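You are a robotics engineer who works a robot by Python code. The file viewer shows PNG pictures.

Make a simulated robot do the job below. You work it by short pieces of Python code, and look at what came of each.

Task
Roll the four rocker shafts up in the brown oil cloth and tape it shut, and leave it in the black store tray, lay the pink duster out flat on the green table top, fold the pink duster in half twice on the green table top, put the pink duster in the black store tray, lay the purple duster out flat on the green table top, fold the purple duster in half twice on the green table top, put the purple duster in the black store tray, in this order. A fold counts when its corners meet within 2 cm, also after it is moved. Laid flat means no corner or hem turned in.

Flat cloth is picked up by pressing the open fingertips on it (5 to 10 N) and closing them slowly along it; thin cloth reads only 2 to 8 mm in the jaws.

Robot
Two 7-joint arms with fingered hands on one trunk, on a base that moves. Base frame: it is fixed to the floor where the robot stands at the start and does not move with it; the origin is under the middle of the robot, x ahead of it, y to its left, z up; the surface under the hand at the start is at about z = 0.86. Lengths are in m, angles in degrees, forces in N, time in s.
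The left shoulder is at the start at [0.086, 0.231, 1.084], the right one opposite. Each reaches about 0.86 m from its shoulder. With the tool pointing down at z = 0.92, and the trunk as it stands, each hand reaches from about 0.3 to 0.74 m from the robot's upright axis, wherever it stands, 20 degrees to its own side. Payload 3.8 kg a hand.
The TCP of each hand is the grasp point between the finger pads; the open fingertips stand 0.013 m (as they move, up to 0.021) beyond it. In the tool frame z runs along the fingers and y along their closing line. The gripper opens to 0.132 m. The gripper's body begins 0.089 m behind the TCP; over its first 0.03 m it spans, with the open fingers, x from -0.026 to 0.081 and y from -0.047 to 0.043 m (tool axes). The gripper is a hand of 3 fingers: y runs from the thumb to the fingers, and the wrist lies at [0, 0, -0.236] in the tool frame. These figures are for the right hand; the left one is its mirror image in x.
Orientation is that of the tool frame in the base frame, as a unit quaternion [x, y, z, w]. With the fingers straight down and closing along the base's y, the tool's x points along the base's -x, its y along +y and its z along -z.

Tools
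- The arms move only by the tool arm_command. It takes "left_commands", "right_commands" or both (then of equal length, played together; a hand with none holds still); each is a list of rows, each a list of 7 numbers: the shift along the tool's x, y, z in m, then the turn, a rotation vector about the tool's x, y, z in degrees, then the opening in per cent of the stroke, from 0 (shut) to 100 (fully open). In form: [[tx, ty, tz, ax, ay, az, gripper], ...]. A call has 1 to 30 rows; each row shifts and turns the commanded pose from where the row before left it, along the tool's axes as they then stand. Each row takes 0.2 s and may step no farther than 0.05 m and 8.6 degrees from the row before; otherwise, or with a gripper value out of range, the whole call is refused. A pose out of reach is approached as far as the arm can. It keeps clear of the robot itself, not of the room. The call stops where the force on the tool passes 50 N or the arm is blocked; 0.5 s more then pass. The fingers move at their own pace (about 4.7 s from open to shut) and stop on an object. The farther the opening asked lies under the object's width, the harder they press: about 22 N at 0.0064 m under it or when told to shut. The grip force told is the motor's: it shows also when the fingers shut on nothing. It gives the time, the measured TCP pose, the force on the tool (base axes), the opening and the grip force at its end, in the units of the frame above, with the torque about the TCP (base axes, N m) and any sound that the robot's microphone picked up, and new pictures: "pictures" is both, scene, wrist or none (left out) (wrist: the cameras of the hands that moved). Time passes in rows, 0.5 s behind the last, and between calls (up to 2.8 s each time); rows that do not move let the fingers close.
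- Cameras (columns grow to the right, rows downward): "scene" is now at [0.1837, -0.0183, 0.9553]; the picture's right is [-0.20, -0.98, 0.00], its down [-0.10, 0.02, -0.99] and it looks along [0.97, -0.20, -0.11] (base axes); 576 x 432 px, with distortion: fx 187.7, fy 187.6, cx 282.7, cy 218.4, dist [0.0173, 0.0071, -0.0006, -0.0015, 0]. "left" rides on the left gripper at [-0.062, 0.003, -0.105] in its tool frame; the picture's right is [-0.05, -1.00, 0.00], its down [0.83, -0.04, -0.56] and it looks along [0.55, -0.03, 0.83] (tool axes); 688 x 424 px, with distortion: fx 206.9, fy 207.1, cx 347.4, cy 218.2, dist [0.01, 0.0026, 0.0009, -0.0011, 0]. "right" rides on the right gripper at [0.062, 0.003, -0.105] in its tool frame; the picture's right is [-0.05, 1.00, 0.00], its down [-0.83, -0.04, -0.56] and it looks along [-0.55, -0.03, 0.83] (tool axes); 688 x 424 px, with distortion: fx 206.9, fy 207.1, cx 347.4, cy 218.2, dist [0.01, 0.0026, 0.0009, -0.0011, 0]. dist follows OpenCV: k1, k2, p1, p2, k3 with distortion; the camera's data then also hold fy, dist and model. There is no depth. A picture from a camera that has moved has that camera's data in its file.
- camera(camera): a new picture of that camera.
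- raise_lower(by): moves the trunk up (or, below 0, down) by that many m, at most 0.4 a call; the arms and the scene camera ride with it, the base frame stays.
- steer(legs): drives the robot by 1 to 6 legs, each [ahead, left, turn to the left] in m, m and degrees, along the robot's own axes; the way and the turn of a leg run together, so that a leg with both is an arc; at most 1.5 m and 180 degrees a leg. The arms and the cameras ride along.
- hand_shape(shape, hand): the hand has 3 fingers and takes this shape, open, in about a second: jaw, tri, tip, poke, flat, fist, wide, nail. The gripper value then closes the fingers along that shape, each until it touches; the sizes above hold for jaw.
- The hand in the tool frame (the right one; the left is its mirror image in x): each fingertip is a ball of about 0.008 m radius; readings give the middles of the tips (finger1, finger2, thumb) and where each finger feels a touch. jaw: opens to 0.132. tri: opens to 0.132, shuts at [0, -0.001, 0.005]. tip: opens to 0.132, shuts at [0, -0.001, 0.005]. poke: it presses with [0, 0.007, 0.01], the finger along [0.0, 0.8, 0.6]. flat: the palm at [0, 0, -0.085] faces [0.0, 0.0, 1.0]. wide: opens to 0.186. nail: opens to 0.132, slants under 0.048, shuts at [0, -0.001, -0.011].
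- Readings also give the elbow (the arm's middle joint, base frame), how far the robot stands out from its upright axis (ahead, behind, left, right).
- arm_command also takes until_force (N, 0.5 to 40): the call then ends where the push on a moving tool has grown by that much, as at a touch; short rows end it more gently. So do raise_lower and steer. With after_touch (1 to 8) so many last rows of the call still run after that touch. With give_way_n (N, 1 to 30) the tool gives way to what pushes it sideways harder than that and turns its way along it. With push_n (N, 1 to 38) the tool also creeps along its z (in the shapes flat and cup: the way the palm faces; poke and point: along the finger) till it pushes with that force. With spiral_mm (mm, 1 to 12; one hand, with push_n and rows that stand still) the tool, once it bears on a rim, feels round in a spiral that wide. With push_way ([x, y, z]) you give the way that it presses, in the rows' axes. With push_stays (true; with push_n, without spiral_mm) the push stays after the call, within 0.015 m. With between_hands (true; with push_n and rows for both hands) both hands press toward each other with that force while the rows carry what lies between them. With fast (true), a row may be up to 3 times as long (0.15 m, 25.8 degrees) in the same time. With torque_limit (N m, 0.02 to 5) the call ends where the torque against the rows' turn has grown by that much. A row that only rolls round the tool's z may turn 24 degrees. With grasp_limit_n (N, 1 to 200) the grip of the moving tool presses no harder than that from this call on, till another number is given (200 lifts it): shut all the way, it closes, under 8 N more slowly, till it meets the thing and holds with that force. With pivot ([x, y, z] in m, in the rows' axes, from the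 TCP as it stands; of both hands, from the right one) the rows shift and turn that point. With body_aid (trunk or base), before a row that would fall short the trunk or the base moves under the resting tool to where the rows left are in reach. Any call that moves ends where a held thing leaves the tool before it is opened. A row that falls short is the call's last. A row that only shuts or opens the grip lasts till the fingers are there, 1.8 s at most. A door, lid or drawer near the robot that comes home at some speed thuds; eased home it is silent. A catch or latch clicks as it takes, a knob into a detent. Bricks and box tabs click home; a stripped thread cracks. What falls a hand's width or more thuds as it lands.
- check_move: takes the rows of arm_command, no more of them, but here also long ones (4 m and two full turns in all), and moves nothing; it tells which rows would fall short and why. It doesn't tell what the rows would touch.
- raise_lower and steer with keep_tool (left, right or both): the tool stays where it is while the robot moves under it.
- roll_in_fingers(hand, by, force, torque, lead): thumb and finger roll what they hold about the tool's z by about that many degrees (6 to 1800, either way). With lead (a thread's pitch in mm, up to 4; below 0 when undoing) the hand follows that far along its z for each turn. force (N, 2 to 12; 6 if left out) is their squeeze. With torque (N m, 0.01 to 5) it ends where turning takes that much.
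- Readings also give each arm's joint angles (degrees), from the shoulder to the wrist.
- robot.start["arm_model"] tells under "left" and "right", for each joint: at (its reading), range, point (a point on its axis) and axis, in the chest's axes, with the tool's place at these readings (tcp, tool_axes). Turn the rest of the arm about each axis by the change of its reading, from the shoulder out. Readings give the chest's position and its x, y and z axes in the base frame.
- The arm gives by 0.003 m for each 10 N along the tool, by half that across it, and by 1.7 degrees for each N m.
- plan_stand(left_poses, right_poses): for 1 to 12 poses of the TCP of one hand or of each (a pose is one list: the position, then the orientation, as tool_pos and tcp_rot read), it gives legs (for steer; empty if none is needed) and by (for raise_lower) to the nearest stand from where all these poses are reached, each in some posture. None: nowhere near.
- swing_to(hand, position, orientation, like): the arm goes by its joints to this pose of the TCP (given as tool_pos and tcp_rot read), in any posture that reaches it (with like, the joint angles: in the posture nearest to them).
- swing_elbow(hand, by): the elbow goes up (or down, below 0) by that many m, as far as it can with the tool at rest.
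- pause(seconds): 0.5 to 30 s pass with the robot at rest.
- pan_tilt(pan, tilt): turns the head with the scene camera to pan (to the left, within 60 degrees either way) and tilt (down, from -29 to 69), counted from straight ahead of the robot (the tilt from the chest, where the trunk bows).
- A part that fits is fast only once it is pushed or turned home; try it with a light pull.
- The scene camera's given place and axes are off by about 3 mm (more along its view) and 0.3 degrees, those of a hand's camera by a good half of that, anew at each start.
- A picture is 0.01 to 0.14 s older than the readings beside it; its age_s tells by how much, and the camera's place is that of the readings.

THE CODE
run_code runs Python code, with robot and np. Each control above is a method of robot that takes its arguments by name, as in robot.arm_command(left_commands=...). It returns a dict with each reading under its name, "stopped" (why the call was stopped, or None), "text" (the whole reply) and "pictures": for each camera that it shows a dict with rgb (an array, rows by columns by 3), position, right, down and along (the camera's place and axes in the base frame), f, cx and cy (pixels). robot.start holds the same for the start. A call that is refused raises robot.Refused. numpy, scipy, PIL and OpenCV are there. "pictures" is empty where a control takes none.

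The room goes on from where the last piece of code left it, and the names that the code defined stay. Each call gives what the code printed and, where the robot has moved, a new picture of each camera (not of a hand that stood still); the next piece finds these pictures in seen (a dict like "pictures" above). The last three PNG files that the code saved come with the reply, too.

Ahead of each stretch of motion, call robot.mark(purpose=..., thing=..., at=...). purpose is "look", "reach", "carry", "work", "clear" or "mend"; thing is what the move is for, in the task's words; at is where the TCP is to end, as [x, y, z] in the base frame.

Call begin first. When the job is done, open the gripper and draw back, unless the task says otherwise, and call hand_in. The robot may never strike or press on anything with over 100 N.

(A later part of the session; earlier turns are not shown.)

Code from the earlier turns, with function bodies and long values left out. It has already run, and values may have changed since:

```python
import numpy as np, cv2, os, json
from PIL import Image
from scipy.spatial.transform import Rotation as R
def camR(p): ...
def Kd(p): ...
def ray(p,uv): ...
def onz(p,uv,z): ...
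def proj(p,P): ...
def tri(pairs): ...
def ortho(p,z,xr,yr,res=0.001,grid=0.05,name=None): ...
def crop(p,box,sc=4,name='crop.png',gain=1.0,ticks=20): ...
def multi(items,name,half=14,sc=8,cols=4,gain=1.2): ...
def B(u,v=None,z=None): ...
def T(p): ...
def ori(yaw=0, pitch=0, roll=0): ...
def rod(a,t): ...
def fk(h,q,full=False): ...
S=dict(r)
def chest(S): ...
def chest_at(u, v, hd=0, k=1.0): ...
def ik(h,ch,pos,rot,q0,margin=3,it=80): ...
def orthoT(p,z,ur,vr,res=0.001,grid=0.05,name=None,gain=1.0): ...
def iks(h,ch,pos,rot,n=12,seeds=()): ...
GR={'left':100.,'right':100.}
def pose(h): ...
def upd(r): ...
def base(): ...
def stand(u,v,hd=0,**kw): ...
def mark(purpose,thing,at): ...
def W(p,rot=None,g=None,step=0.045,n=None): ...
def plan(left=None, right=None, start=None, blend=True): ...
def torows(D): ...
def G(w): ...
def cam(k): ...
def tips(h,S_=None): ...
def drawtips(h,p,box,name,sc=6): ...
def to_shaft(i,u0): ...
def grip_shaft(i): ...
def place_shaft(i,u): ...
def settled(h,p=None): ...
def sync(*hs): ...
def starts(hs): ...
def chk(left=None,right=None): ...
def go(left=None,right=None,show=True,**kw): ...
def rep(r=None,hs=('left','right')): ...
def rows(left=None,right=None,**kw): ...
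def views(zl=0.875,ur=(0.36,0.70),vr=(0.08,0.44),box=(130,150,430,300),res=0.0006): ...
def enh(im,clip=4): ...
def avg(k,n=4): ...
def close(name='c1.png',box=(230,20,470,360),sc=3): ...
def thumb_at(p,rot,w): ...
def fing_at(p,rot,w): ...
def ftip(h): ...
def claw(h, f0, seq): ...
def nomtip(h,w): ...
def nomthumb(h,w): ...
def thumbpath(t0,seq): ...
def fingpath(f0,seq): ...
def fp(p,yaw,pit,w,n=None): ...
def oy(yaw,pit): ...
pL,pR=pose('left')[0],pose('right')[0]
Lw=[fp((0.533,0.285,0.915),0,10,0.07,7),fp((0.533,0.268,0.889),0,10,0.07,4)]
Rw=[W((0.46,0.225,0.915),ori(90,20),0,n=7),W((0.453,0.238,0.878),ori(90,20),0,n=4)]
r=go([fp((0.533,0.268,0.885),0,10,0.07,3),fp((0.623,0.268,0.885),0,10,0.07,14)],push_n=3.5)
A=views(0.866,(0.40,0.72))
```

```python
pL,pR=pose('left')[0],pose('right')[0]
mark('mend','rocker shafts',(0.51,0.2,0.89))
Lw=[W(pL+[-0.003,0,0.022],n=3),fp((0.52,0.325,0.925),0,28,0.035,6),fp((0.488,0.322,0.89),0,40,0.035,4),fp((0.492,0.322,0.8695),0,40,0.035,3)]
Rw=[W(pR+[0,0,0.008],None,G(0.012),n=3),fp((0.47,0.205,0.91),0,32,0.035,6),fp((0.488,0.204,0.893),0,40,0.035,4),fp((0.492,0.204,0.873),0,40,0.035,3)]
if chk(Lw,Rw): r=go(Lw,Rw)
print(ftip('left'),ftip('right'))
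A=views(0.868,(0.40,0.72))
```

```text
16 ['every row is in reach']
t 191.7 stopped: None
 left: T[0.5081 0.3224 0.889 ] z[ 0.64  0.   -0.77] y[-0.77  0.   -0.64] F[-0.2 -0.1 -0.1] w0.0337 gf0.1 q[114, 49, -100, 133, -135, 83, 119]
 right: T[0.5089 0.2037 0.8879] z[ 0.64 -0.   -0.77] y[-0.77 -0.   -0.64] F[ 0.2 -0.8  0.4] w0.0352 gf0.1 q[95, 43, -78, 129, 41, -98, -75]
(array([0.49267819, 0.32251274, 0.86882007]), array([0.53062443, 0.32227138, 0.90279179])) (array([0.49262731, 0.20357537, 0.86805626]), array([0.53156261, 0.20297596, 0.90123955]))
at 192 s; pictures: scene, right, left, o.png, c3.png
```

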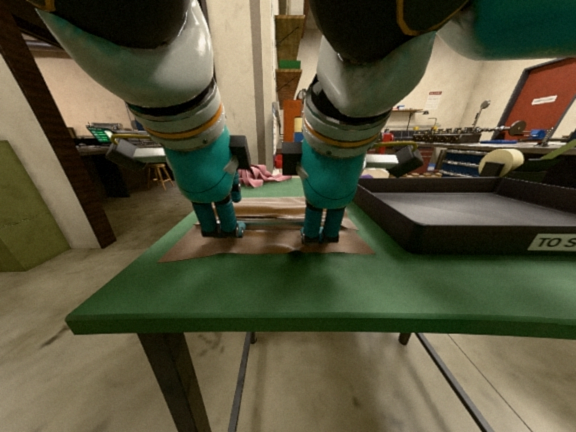

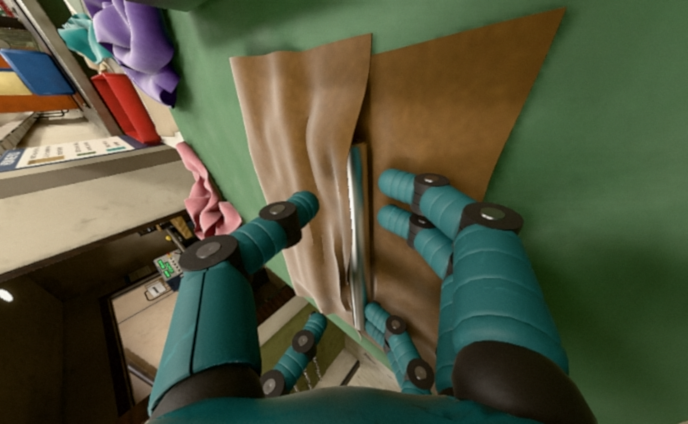

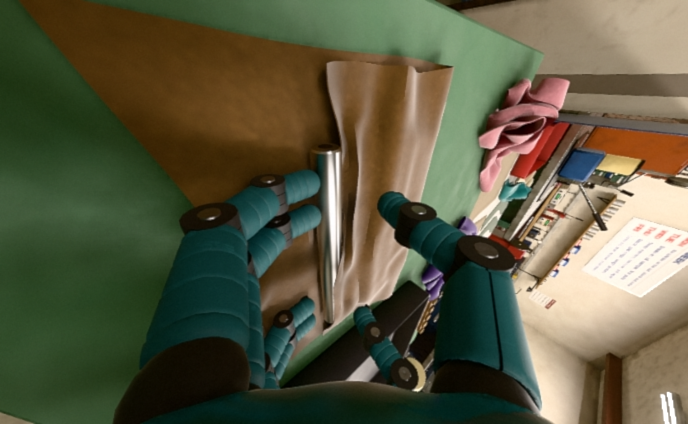

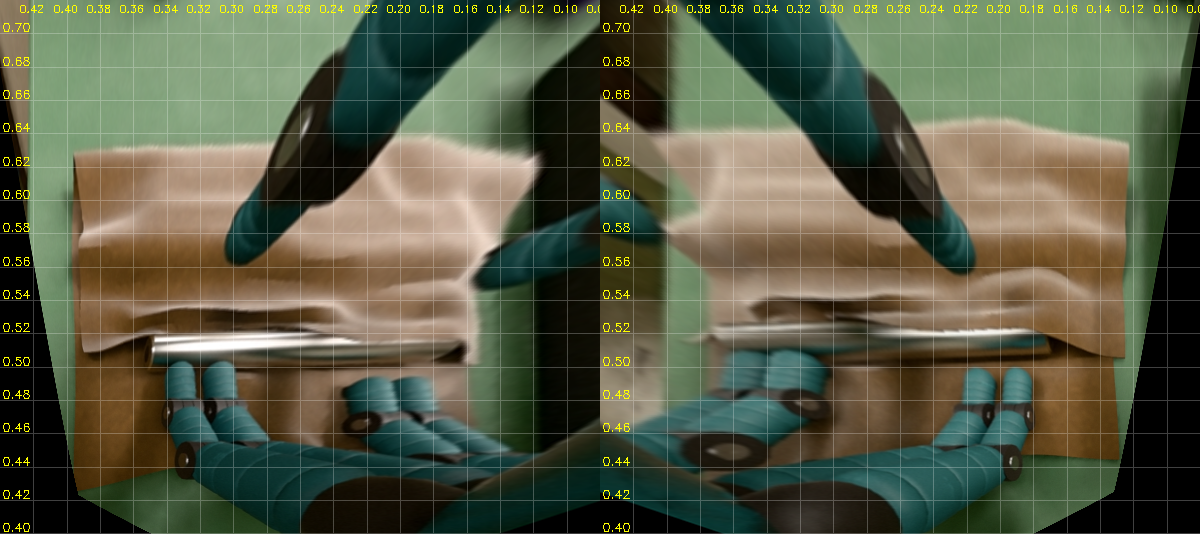

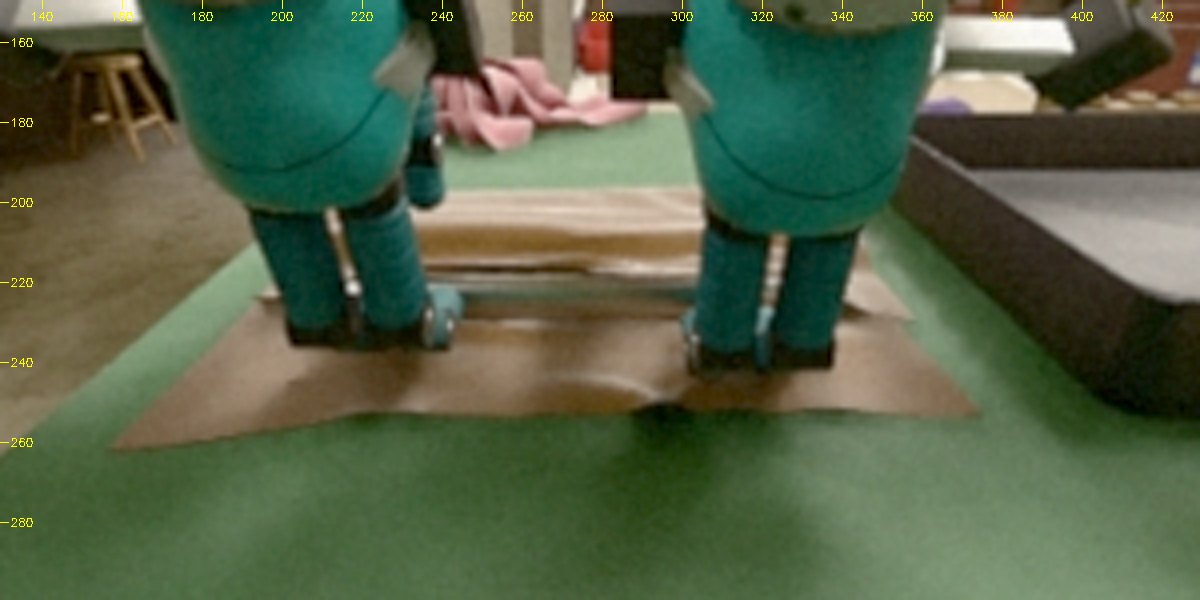

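```python
sync()
pl=avg('left',3);pr=avg('right',3)
Image.fromarray(np.hstack([enh(crop(pl,(290,50,400,340),5,None,1.2,20),2),enh(crop(pr,(300,30,410,320),5,None,1.2,20),2)])).save('c1.png')
```

```text
at 192 s; pictures: c1.png
```

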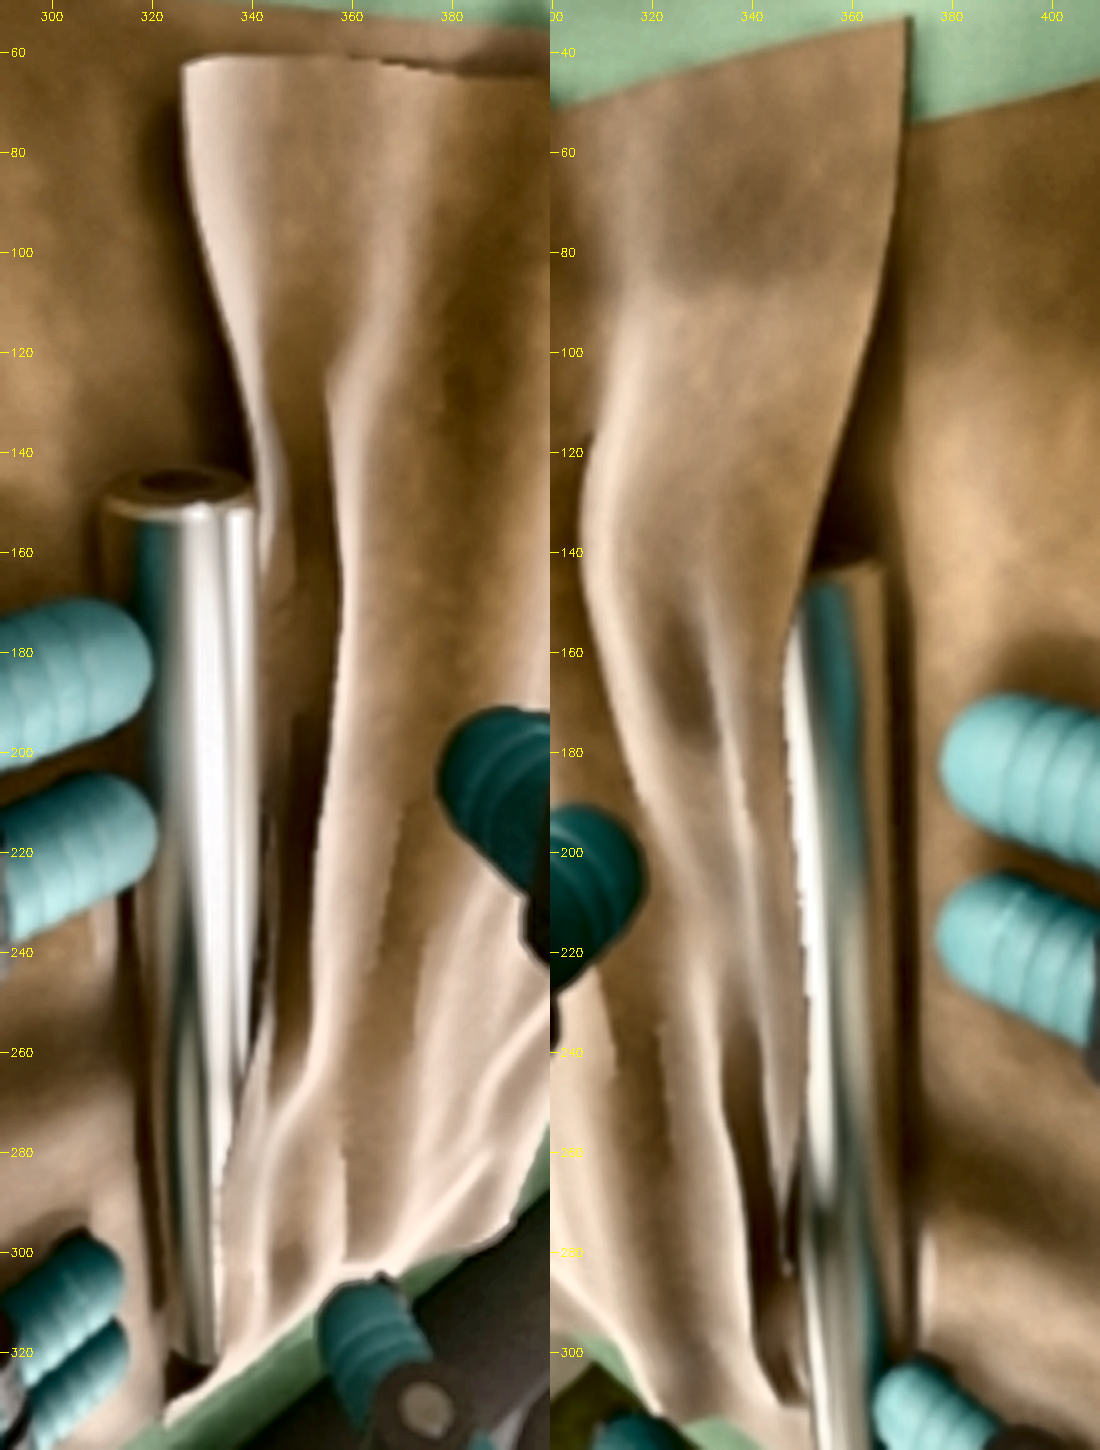

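```python
mark('mend','rocker shafts',(0.55,0.204,0.89))
Lw=[fp((0.494,0.322,0.8692),0,40,0.035,1),fp((0.502,0.322,0.8692),0,40,0.035,4),fp((0.525,0.322,0.8692),0,40,0.035,4)]
Rw=[fp((0.496,0.204,0.872),0,40,0.035,1),fp((0.524,0.204,0.872),0,40,0.035,4),fp((0.538,0.204,0.872),0,40,0.035,4)]
r=go(Lw,Rw)
A=views(0.868,(0.40,0.72))
```

```text
t 194.0 stopped: None
 left: T[0.5405 0.322  0.89  ] z[ 0.65 -0.   -0.76] y[-0.76 -0.01 -0.65] F[-0.6  0.1  0.3] w0.034 gf0.1 q[114, 50, -99, 128, -135, 79, 114]
 right: T[0.5537 0.2045 0.893 ] z[ 0.64  0.   -0.77] y[-0.77  0.   -0.64] F[-1.6 -0.5  0.6] w0.0352 gf0.1 q[95, 45, -77, 122, 41, -92, -81]
  > right_touch: [-, [-0.0123, 0.0211, 0.0098], -]
at 194 s; pictures: scene, right, left, o.png, c3.png
```

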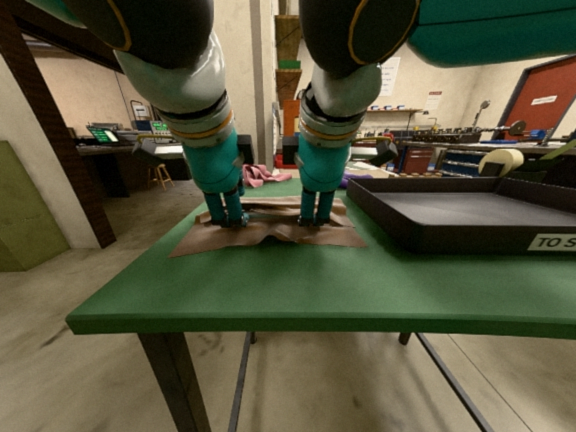

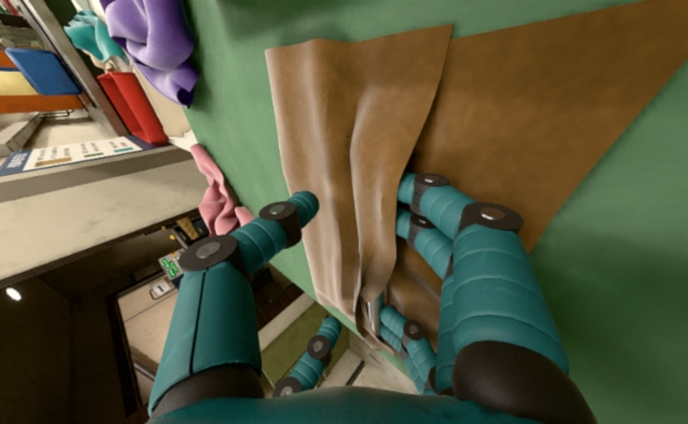

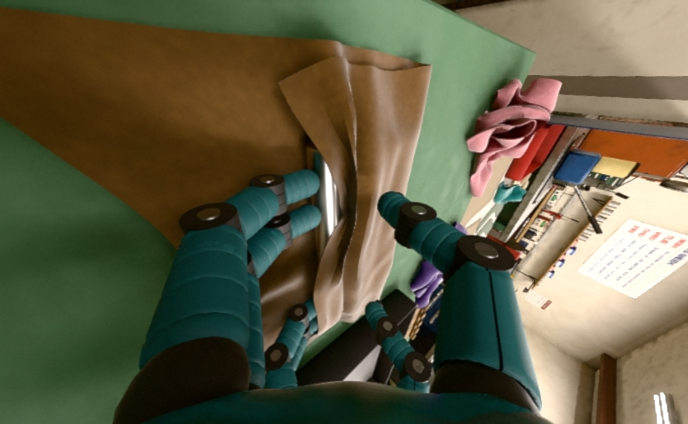

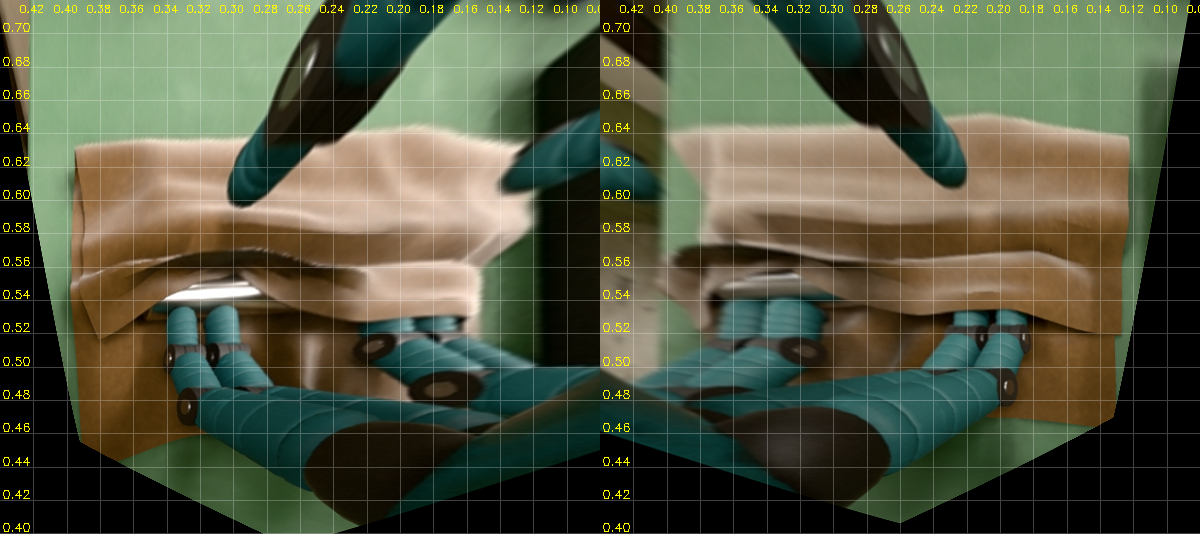

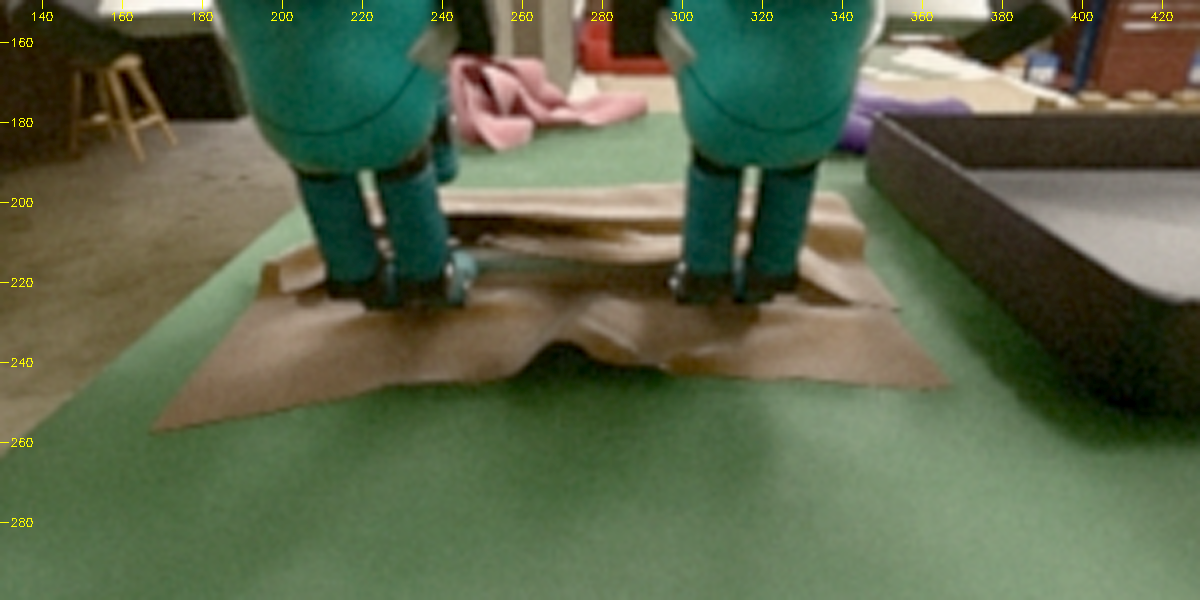

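```python
r=go([fp((0.553,0.322,0.8695),0,40,0.035,5)],[fp((0.555,0.204,0.872),0,40,0.035,5)])
Lw=[fp((0.515,0.322,0.871),0,40,0.035,4),fp((0.485,0.322,0.895),0,25,0.045,3),W((0.50,0.322,0.93),ori(90,0),G(0.062),n=4)]
Rw=[fp((0.515,0.204,0.874),0,40,0.035,4),fp((0.485,0.202,0.898),0,25,0.045,3),W((0.50,0.2,0.933),ori(90,0),G(0.062),n=4)]
mark('reach','brown oil cloth',(0.5,0.2,0.93))
r=go(Lw,Rw)
A=views(0.863,(0.40,0.72))
```

```text
t 195.5 stopped: None
 left: T[0.5688 0.3223 0.8899] z[ 0.65 -0.   -0.76] y[-0.76 -0.01 -0.65] F[-2.   0.1  0.3] w0.0355 gf0.0 q[114, 50, -100, 122, -133, 75, 110]
 right: T[0.5711 0.2039 0.893 ] z[ 0.64  0.   -0.77] y[-0.77  0.   -0.64] F[-1.6 -0.5  0.1] w0.0348 gf0.1 q[96, 45, -77, 119, 42, -90, -83]
  > left_touch: [[-0.0114, 0.0227, 0.0112], [0.0139, 0.023, 0.0116], -]
  > right_touch: [[0.0121, 0.0212, 0.0107], [-0.0108, 0.021, 0.0113], -]
t 198.4 stopped: None
 left: T[0.4997 0.3219 0.9304] z[ 0. -0. -1.] y[-1. -0. -0.] F[-0.1 -0.2 -0.1] w0.0614 gf0.2 q[118, 53, -89, 106, -78, 78, 77]
 right: T[0.5004 0.2    0.9342] z[-0.  0. -1.] y[-1. -0.  0.] F[ 0.2 -0.3 -0.3] w0.0614 gf0.1 q[100, 44, -62, 103, 90, -98, -100]
at 198 s; pictures: scene, right, left, o.png, c3.png
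```

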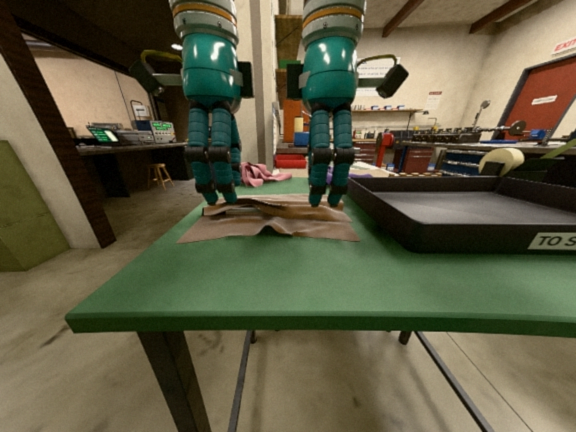

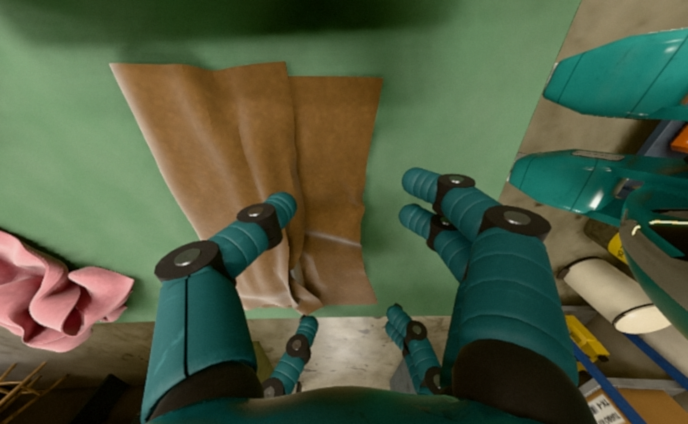

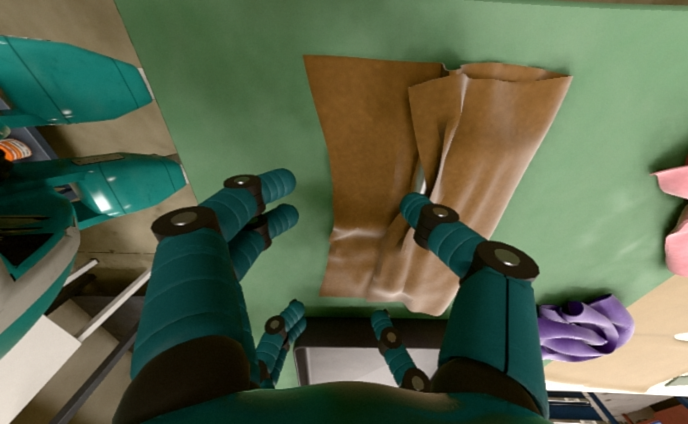

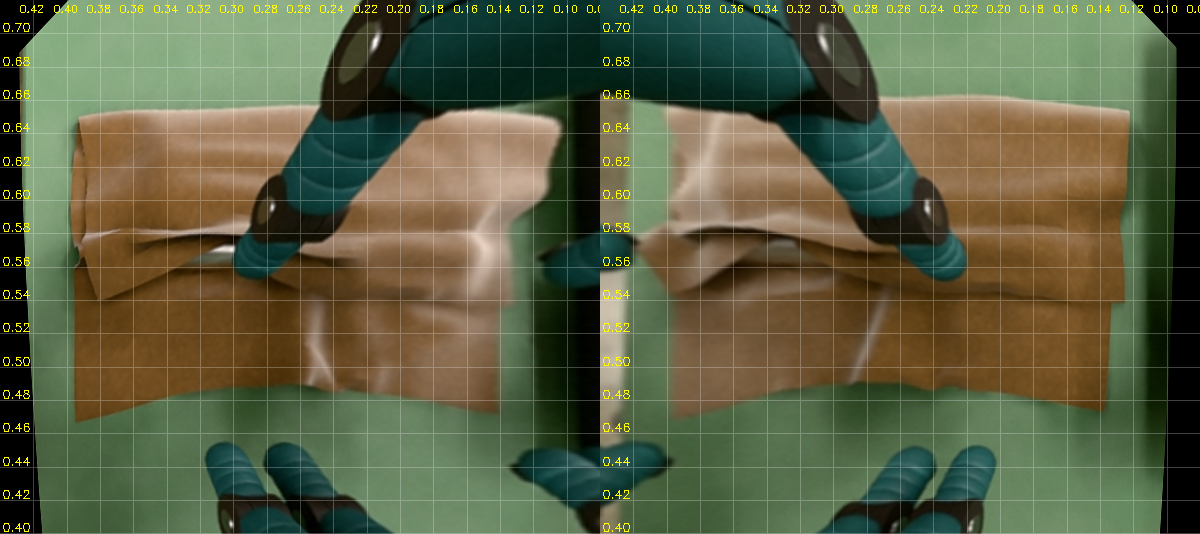

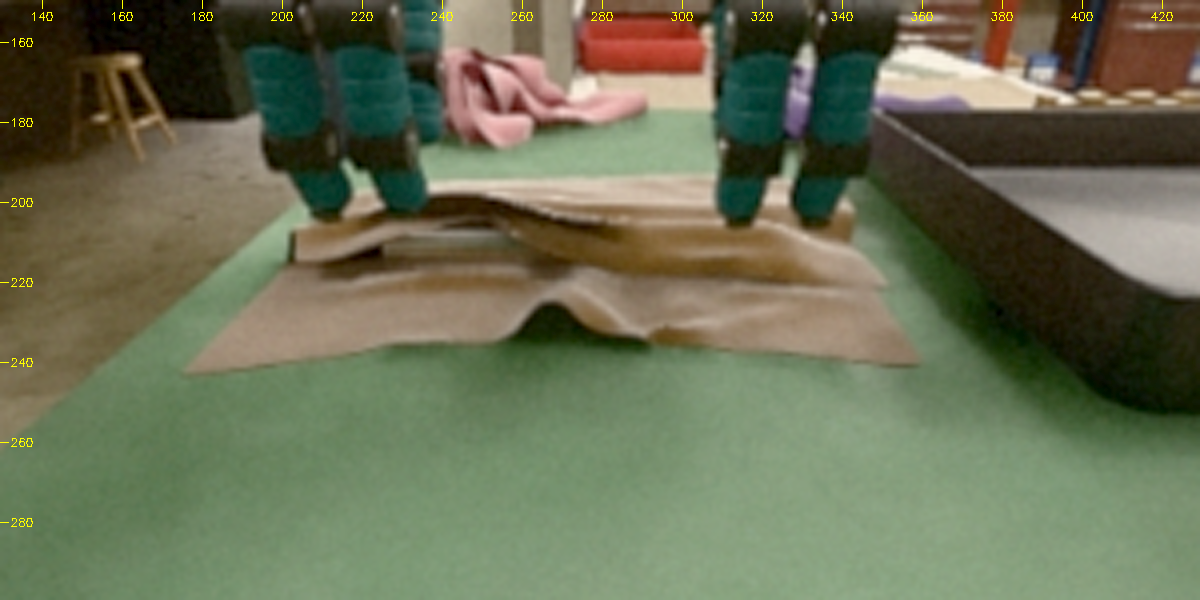

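```python
def press(hs,n=7,rows_=4):
    d={h:[[0,0,0,0,0,0,GR[h]]]*rows_ for h in hs};r=rows(**d,push_n=n);return r
def share(h):
    # offset of the load along the tool's y (m); + = on the fingers
    q=R.from_quat(S[h+'_tcp_rot']);F=q.inv().apply(S[h+'_contact_force']);M=q.inv().apply(S[h+'_wrist_torque'])
    return round(float((M[0]+0.013*F[1])/F[2]),4),round(float(-(M[1]-0.013*F[0])/F[2]),4),round(float(-F[2]),1)
w=0.031
mark('reach','brown oil cloth',(0.509,0.19,0.874))
Lw=[W((0.511,0.336,0.89),ori(90,-0.8),G(w),n=4),W((0.511,0.336,0.873),n=3)]
Rw=[W((0.509,0.188,0.893),ori(90,-0.8),G(w),n=4),W((0.509,0.188,0.877),n=3)]
r=go(Lw,Rw,show=False)
press(('left','right'),8);print(share('left'),share('right'))
close()
```

```text
t 201.4 stopped: None
 left: T[0.5105 0.3361 0.8702] z[-0.01 -0.   -1.  ] y[-1.   -0.    0.01] F[-0.2  1.4  8.4] w0.0318 gf0.1 q[113, 52, -93, 104, -83, 73, 75]
 right: T[0.5095 0.188  0.8751] z[-0.01  0.   -1.  ] y[-1.   -0.    0.01] F[ 0.3 -2.3  9.9] w0.0314 gf0.1 q[94, 44, -65, 102, 84, -94, -104]
(0.018, -0.0069, 8.4) (-0.0023, -0.0126, 9.9)
at 201 s; pictures: scene, right, left, c1.png
```

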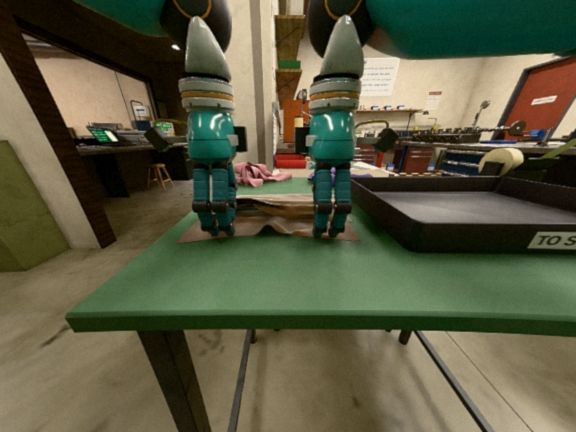

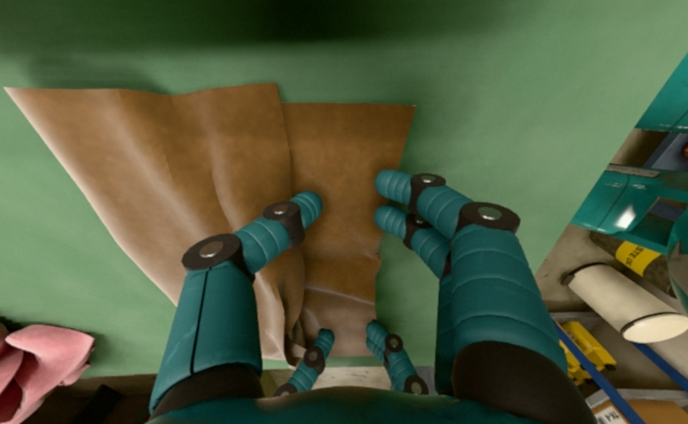

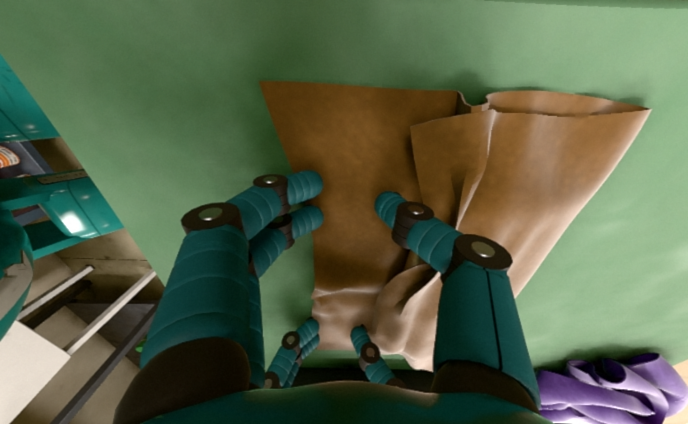

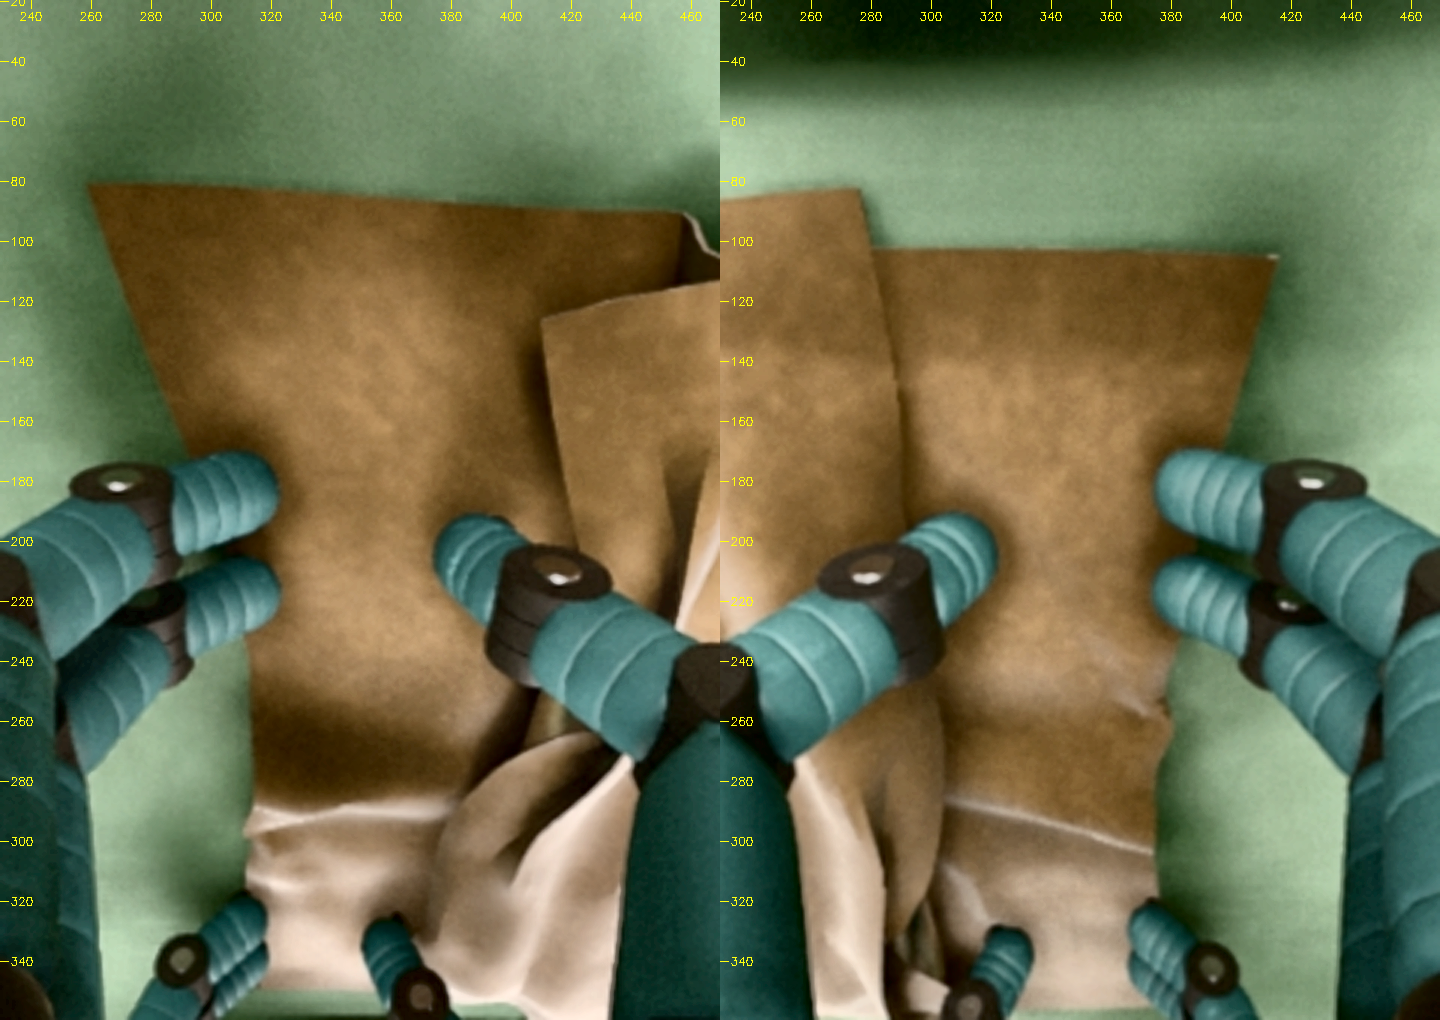

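```python
mark('work','brown oil cloth',(0.509,0.19,0.874))
ws=np.linspace(0.0275,0,9)
cR=[[0,0,0,0,0,0,G(0.031)]]*2+[[0,0,0,0,0,0,G(w)] for w in ws]+[[0,0,0,0,0,0,0]]
cL=[list(a) for a in cR];cL[0][3]=-0.8
r=rows(cL,cR,push_n=8)
print(S['left_fingertips'],S['right_fingertips'])
close()
```

```text
t 207.1 stopped: None
 left: T[0.5109 0.3356 0.8693] z[-0.02 -0.   -1.  ] y[-1.   -0.    0.02] F[0.2 0.5 7.1] w0.0 gf21.9 q[112, 52, -93, 104, -82, 73, 74]
 right: T[0.509  0.1886 0.873 ] z[-0.02  0.   -1.  ] y[-1.   -0.    0.02] F[-0.8 -0.   7.4] w0.0044 gf22.5 q[94, 44, -65, 102, 84, -94, -104]
[[-0.0119, 0.0011, 0.0037], [0.0119, -0.0013, 0.0034], [0.0001, -0.0007, 0.002]] [[0.0114, 0.0055, 0.0027], [-0.0118, 0.006, 0.0033], [-0.0004, -0.0049, 0.0008]]
at 207 s; pictures: scene, right, left, c1.png
```

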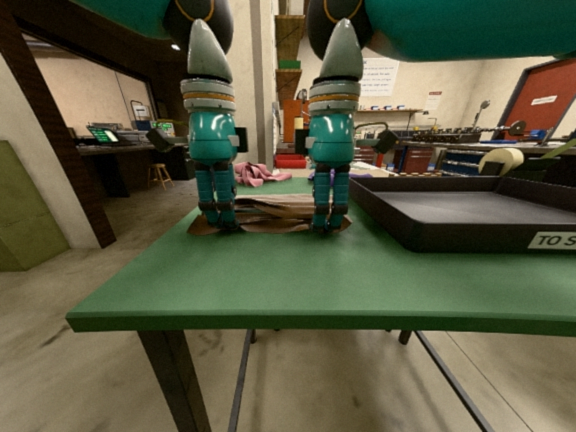

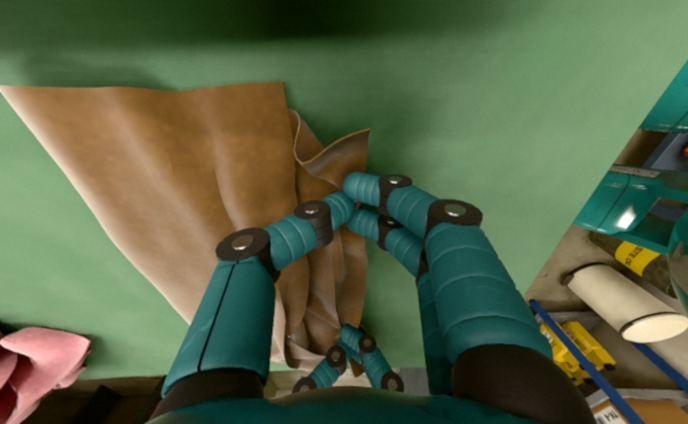

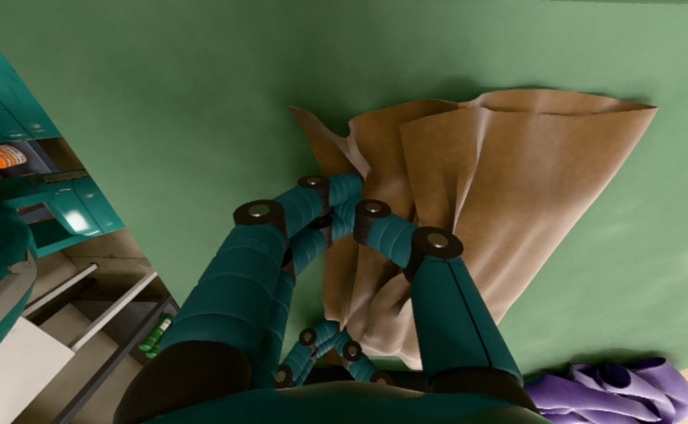

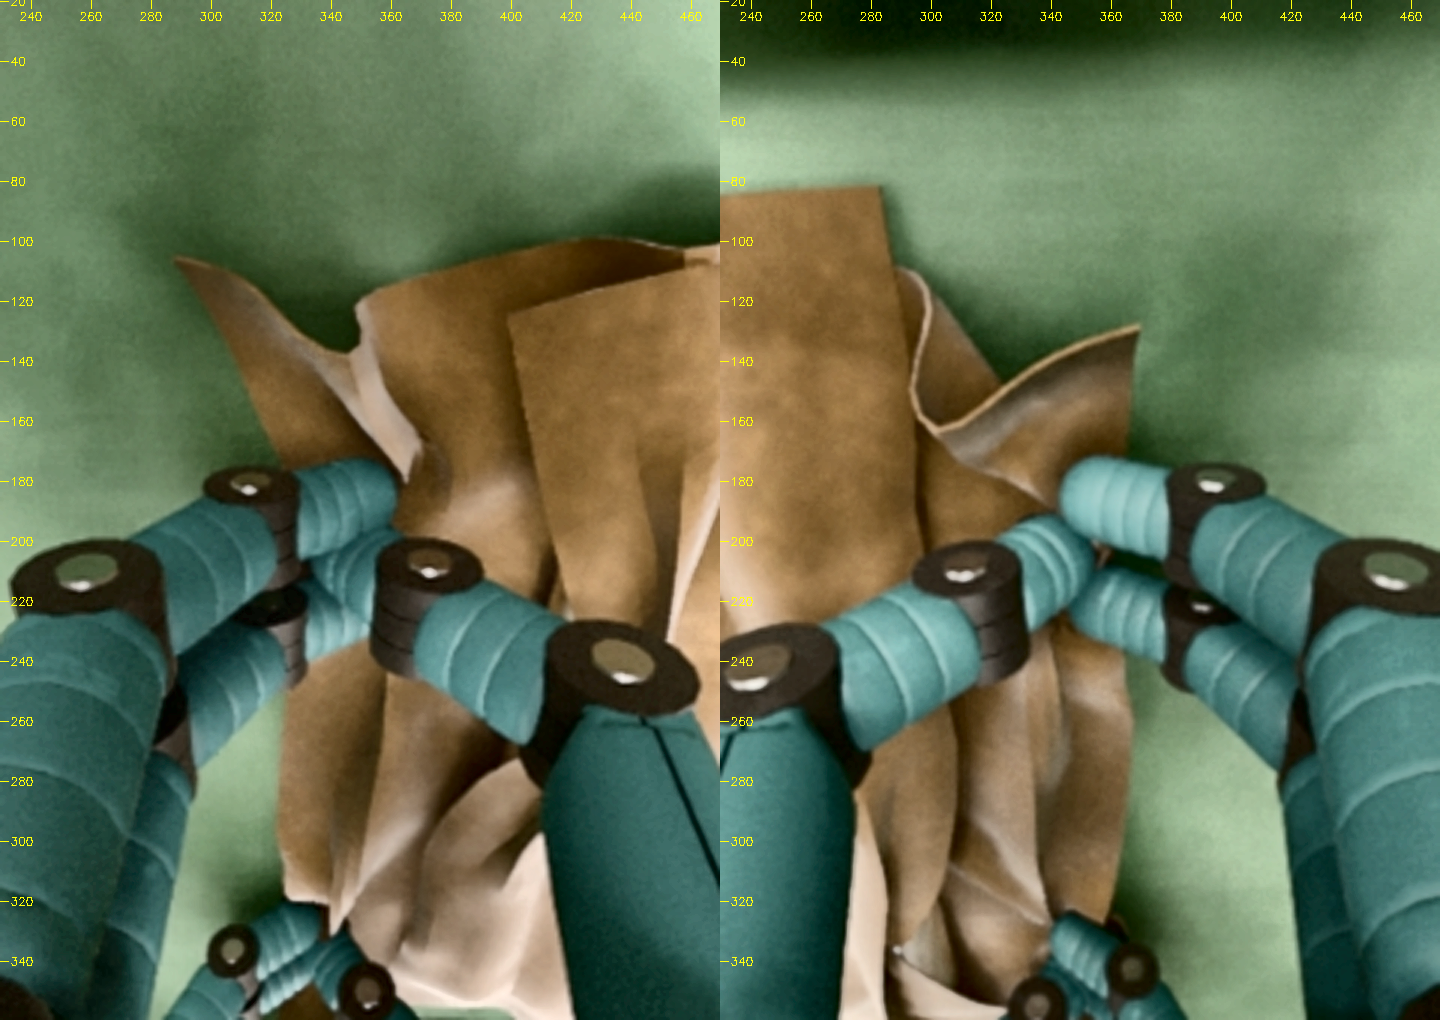

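```python
mark('work','brown oil cloth',(0.545,0.19,0.915))
r=go([W((0.513,0.335,0.888),ori(90,0),n=3),W((0.542,0.335,0.914),n=5)],[W((0.511,0.189,0.893),ori(90,0),n=3),W((0.541,0.189,0.919),n=5)])
close();crop(cam('scene'),(150,150,410,270),4,'c3.png',1.4,20)
```

```text
t 209.2 stopped: None
 left: T[0.5419 0.3355 0.9111] z[-0.01 -0.   -1.  ] y[-1.    0.01  0.01] F[-0.6 -0.3  0.1] w0.0 gf22.2 q[116, 51, -90, 97, -78, 78, 68]
 right: T[0.5411 0.1884 0.9161] z[ 0. -0. -1.] y[-1.  0. -0.] F[ 0.1 -0.3 -0.7] w0.0033 gf22.5 q[98, 43, -63, 95, 87, -97, -108]
at 212 s; pictures: scene, right, left, c1.png, c3.png
```

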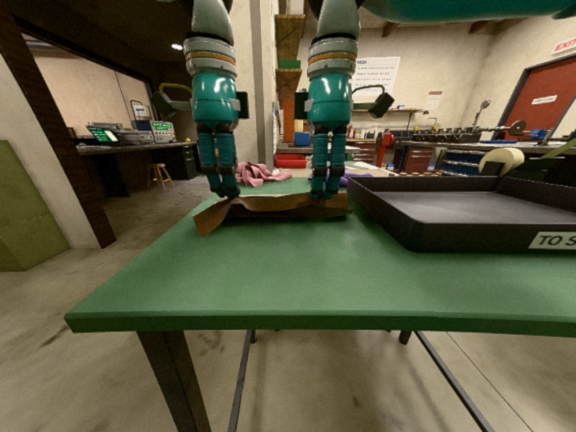

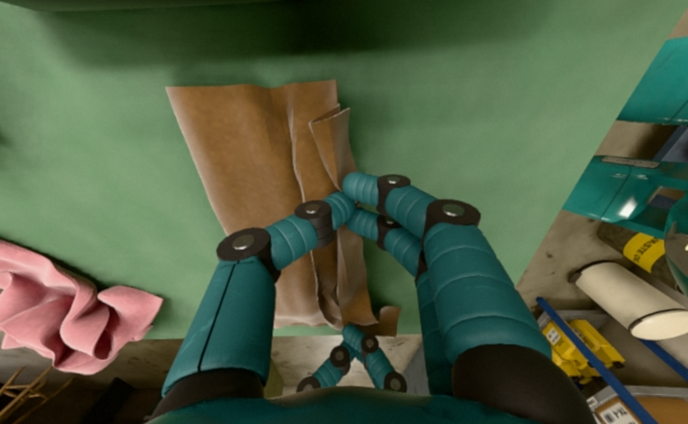

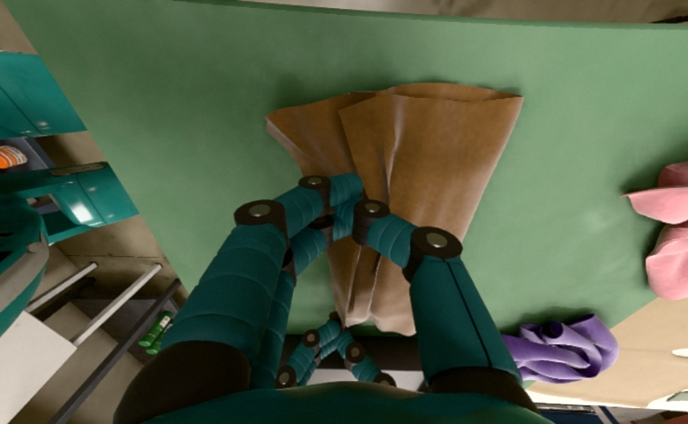

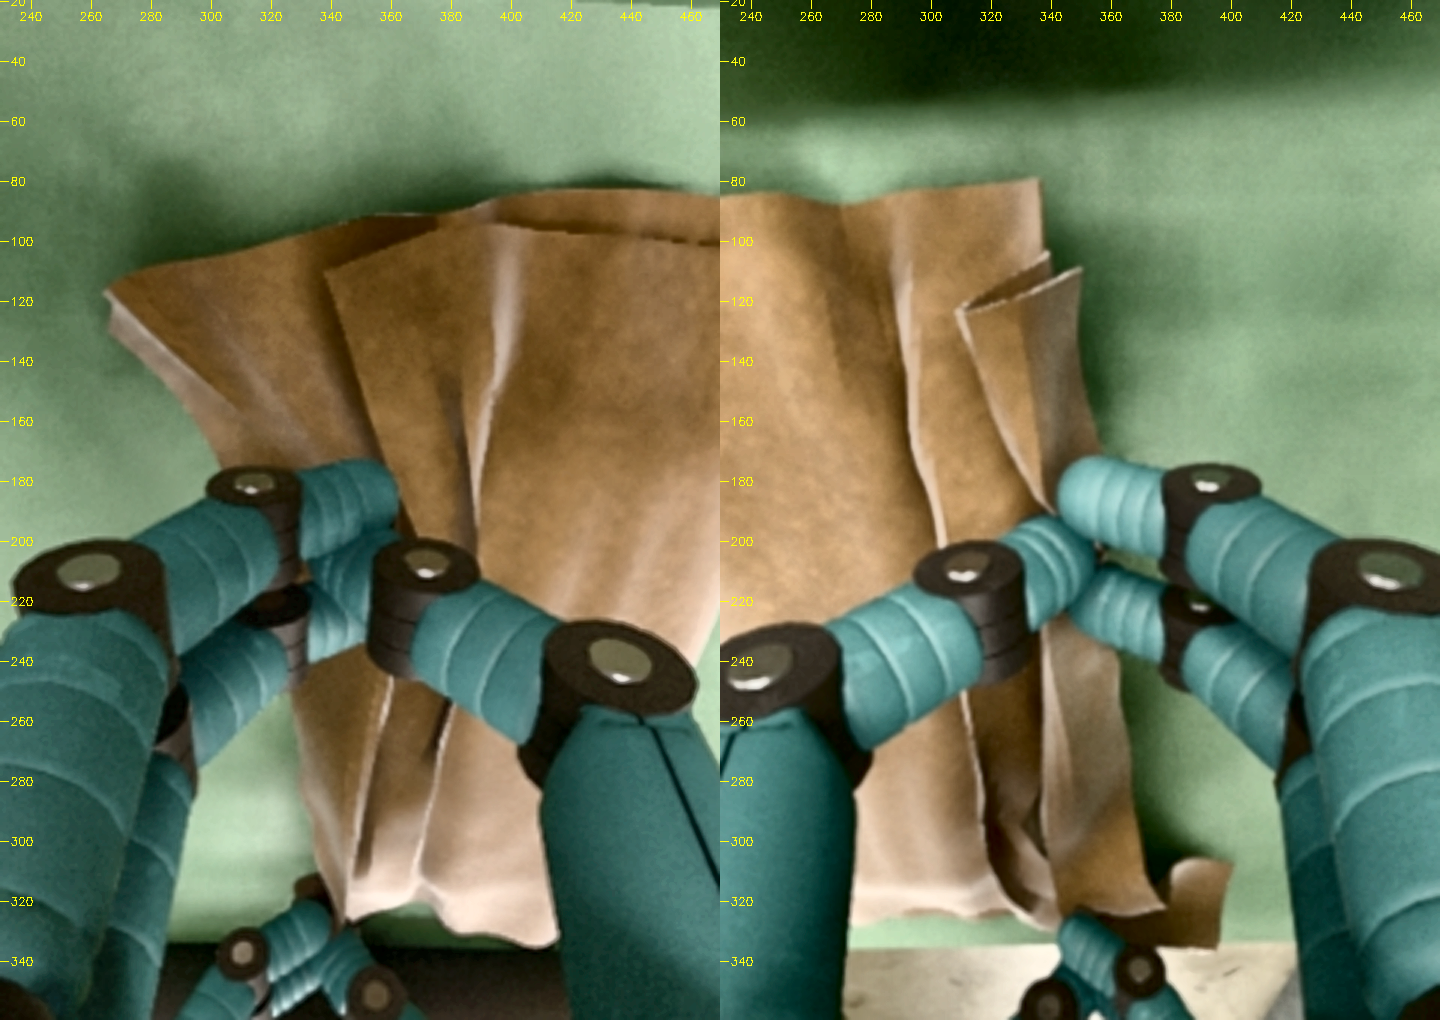

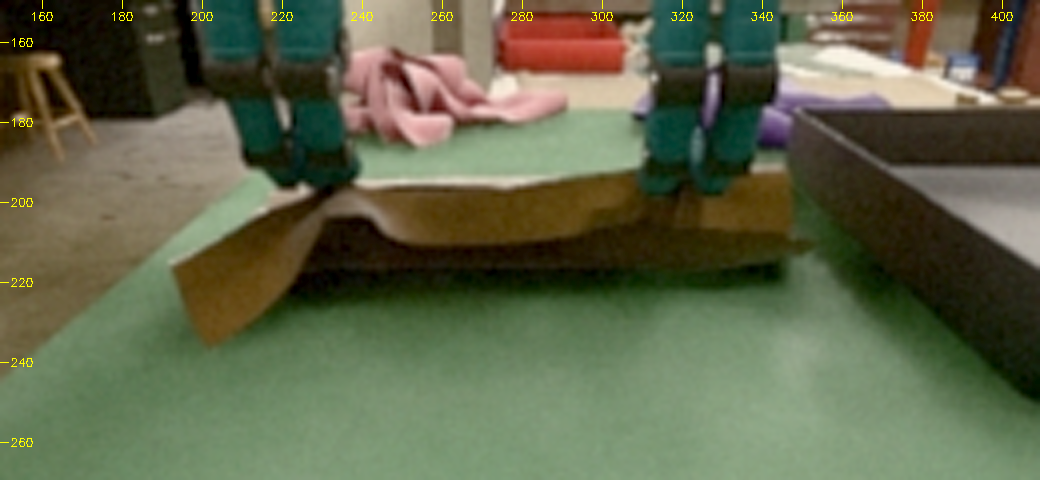

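```python
sync()
mark('work','brown oil cloth',(0.665,0.187,0.905))
Lw=[W((0.575,0.336,0.918),ori(90,0),n=4),W((0.62,0.337,0.912),n=5),W((0.665,0.337,0.903),n=5)]
Rw=[W((0.575,0.188,0.923),ori(90,0),n=4),W((0.62,0.187,0.917),n=5),W((0.665,0.187,0.907),n=5)]
if chk(Lw,Rw): r=go(Lw,Rw)
A=views(0.875,(0.48,0.76),box=(150,150,410,270))
```

```text
14 ['every row is in reach']
t 217.0 stopped: None
 left: T[0.6651 0.3375 0.9032] z[ 0. -0. -1.] y[-1. -0. -0.] F[-0.7 -0.2  0.1] w0.0 gf22.0 q[113, 37, -89, 58, -77, 82, 44]
 right: T[0.6644 0.187  0.9059] z[-0.  0. -1.] y[-1.  0.  0.] F[-0.5 -0.2 -0.1] w0.0033 gf21.5 q[104, 30, -64, 55, 83, -95, -134]
at 220 s; pictures: scene, right, left, o.png, c3.png
```

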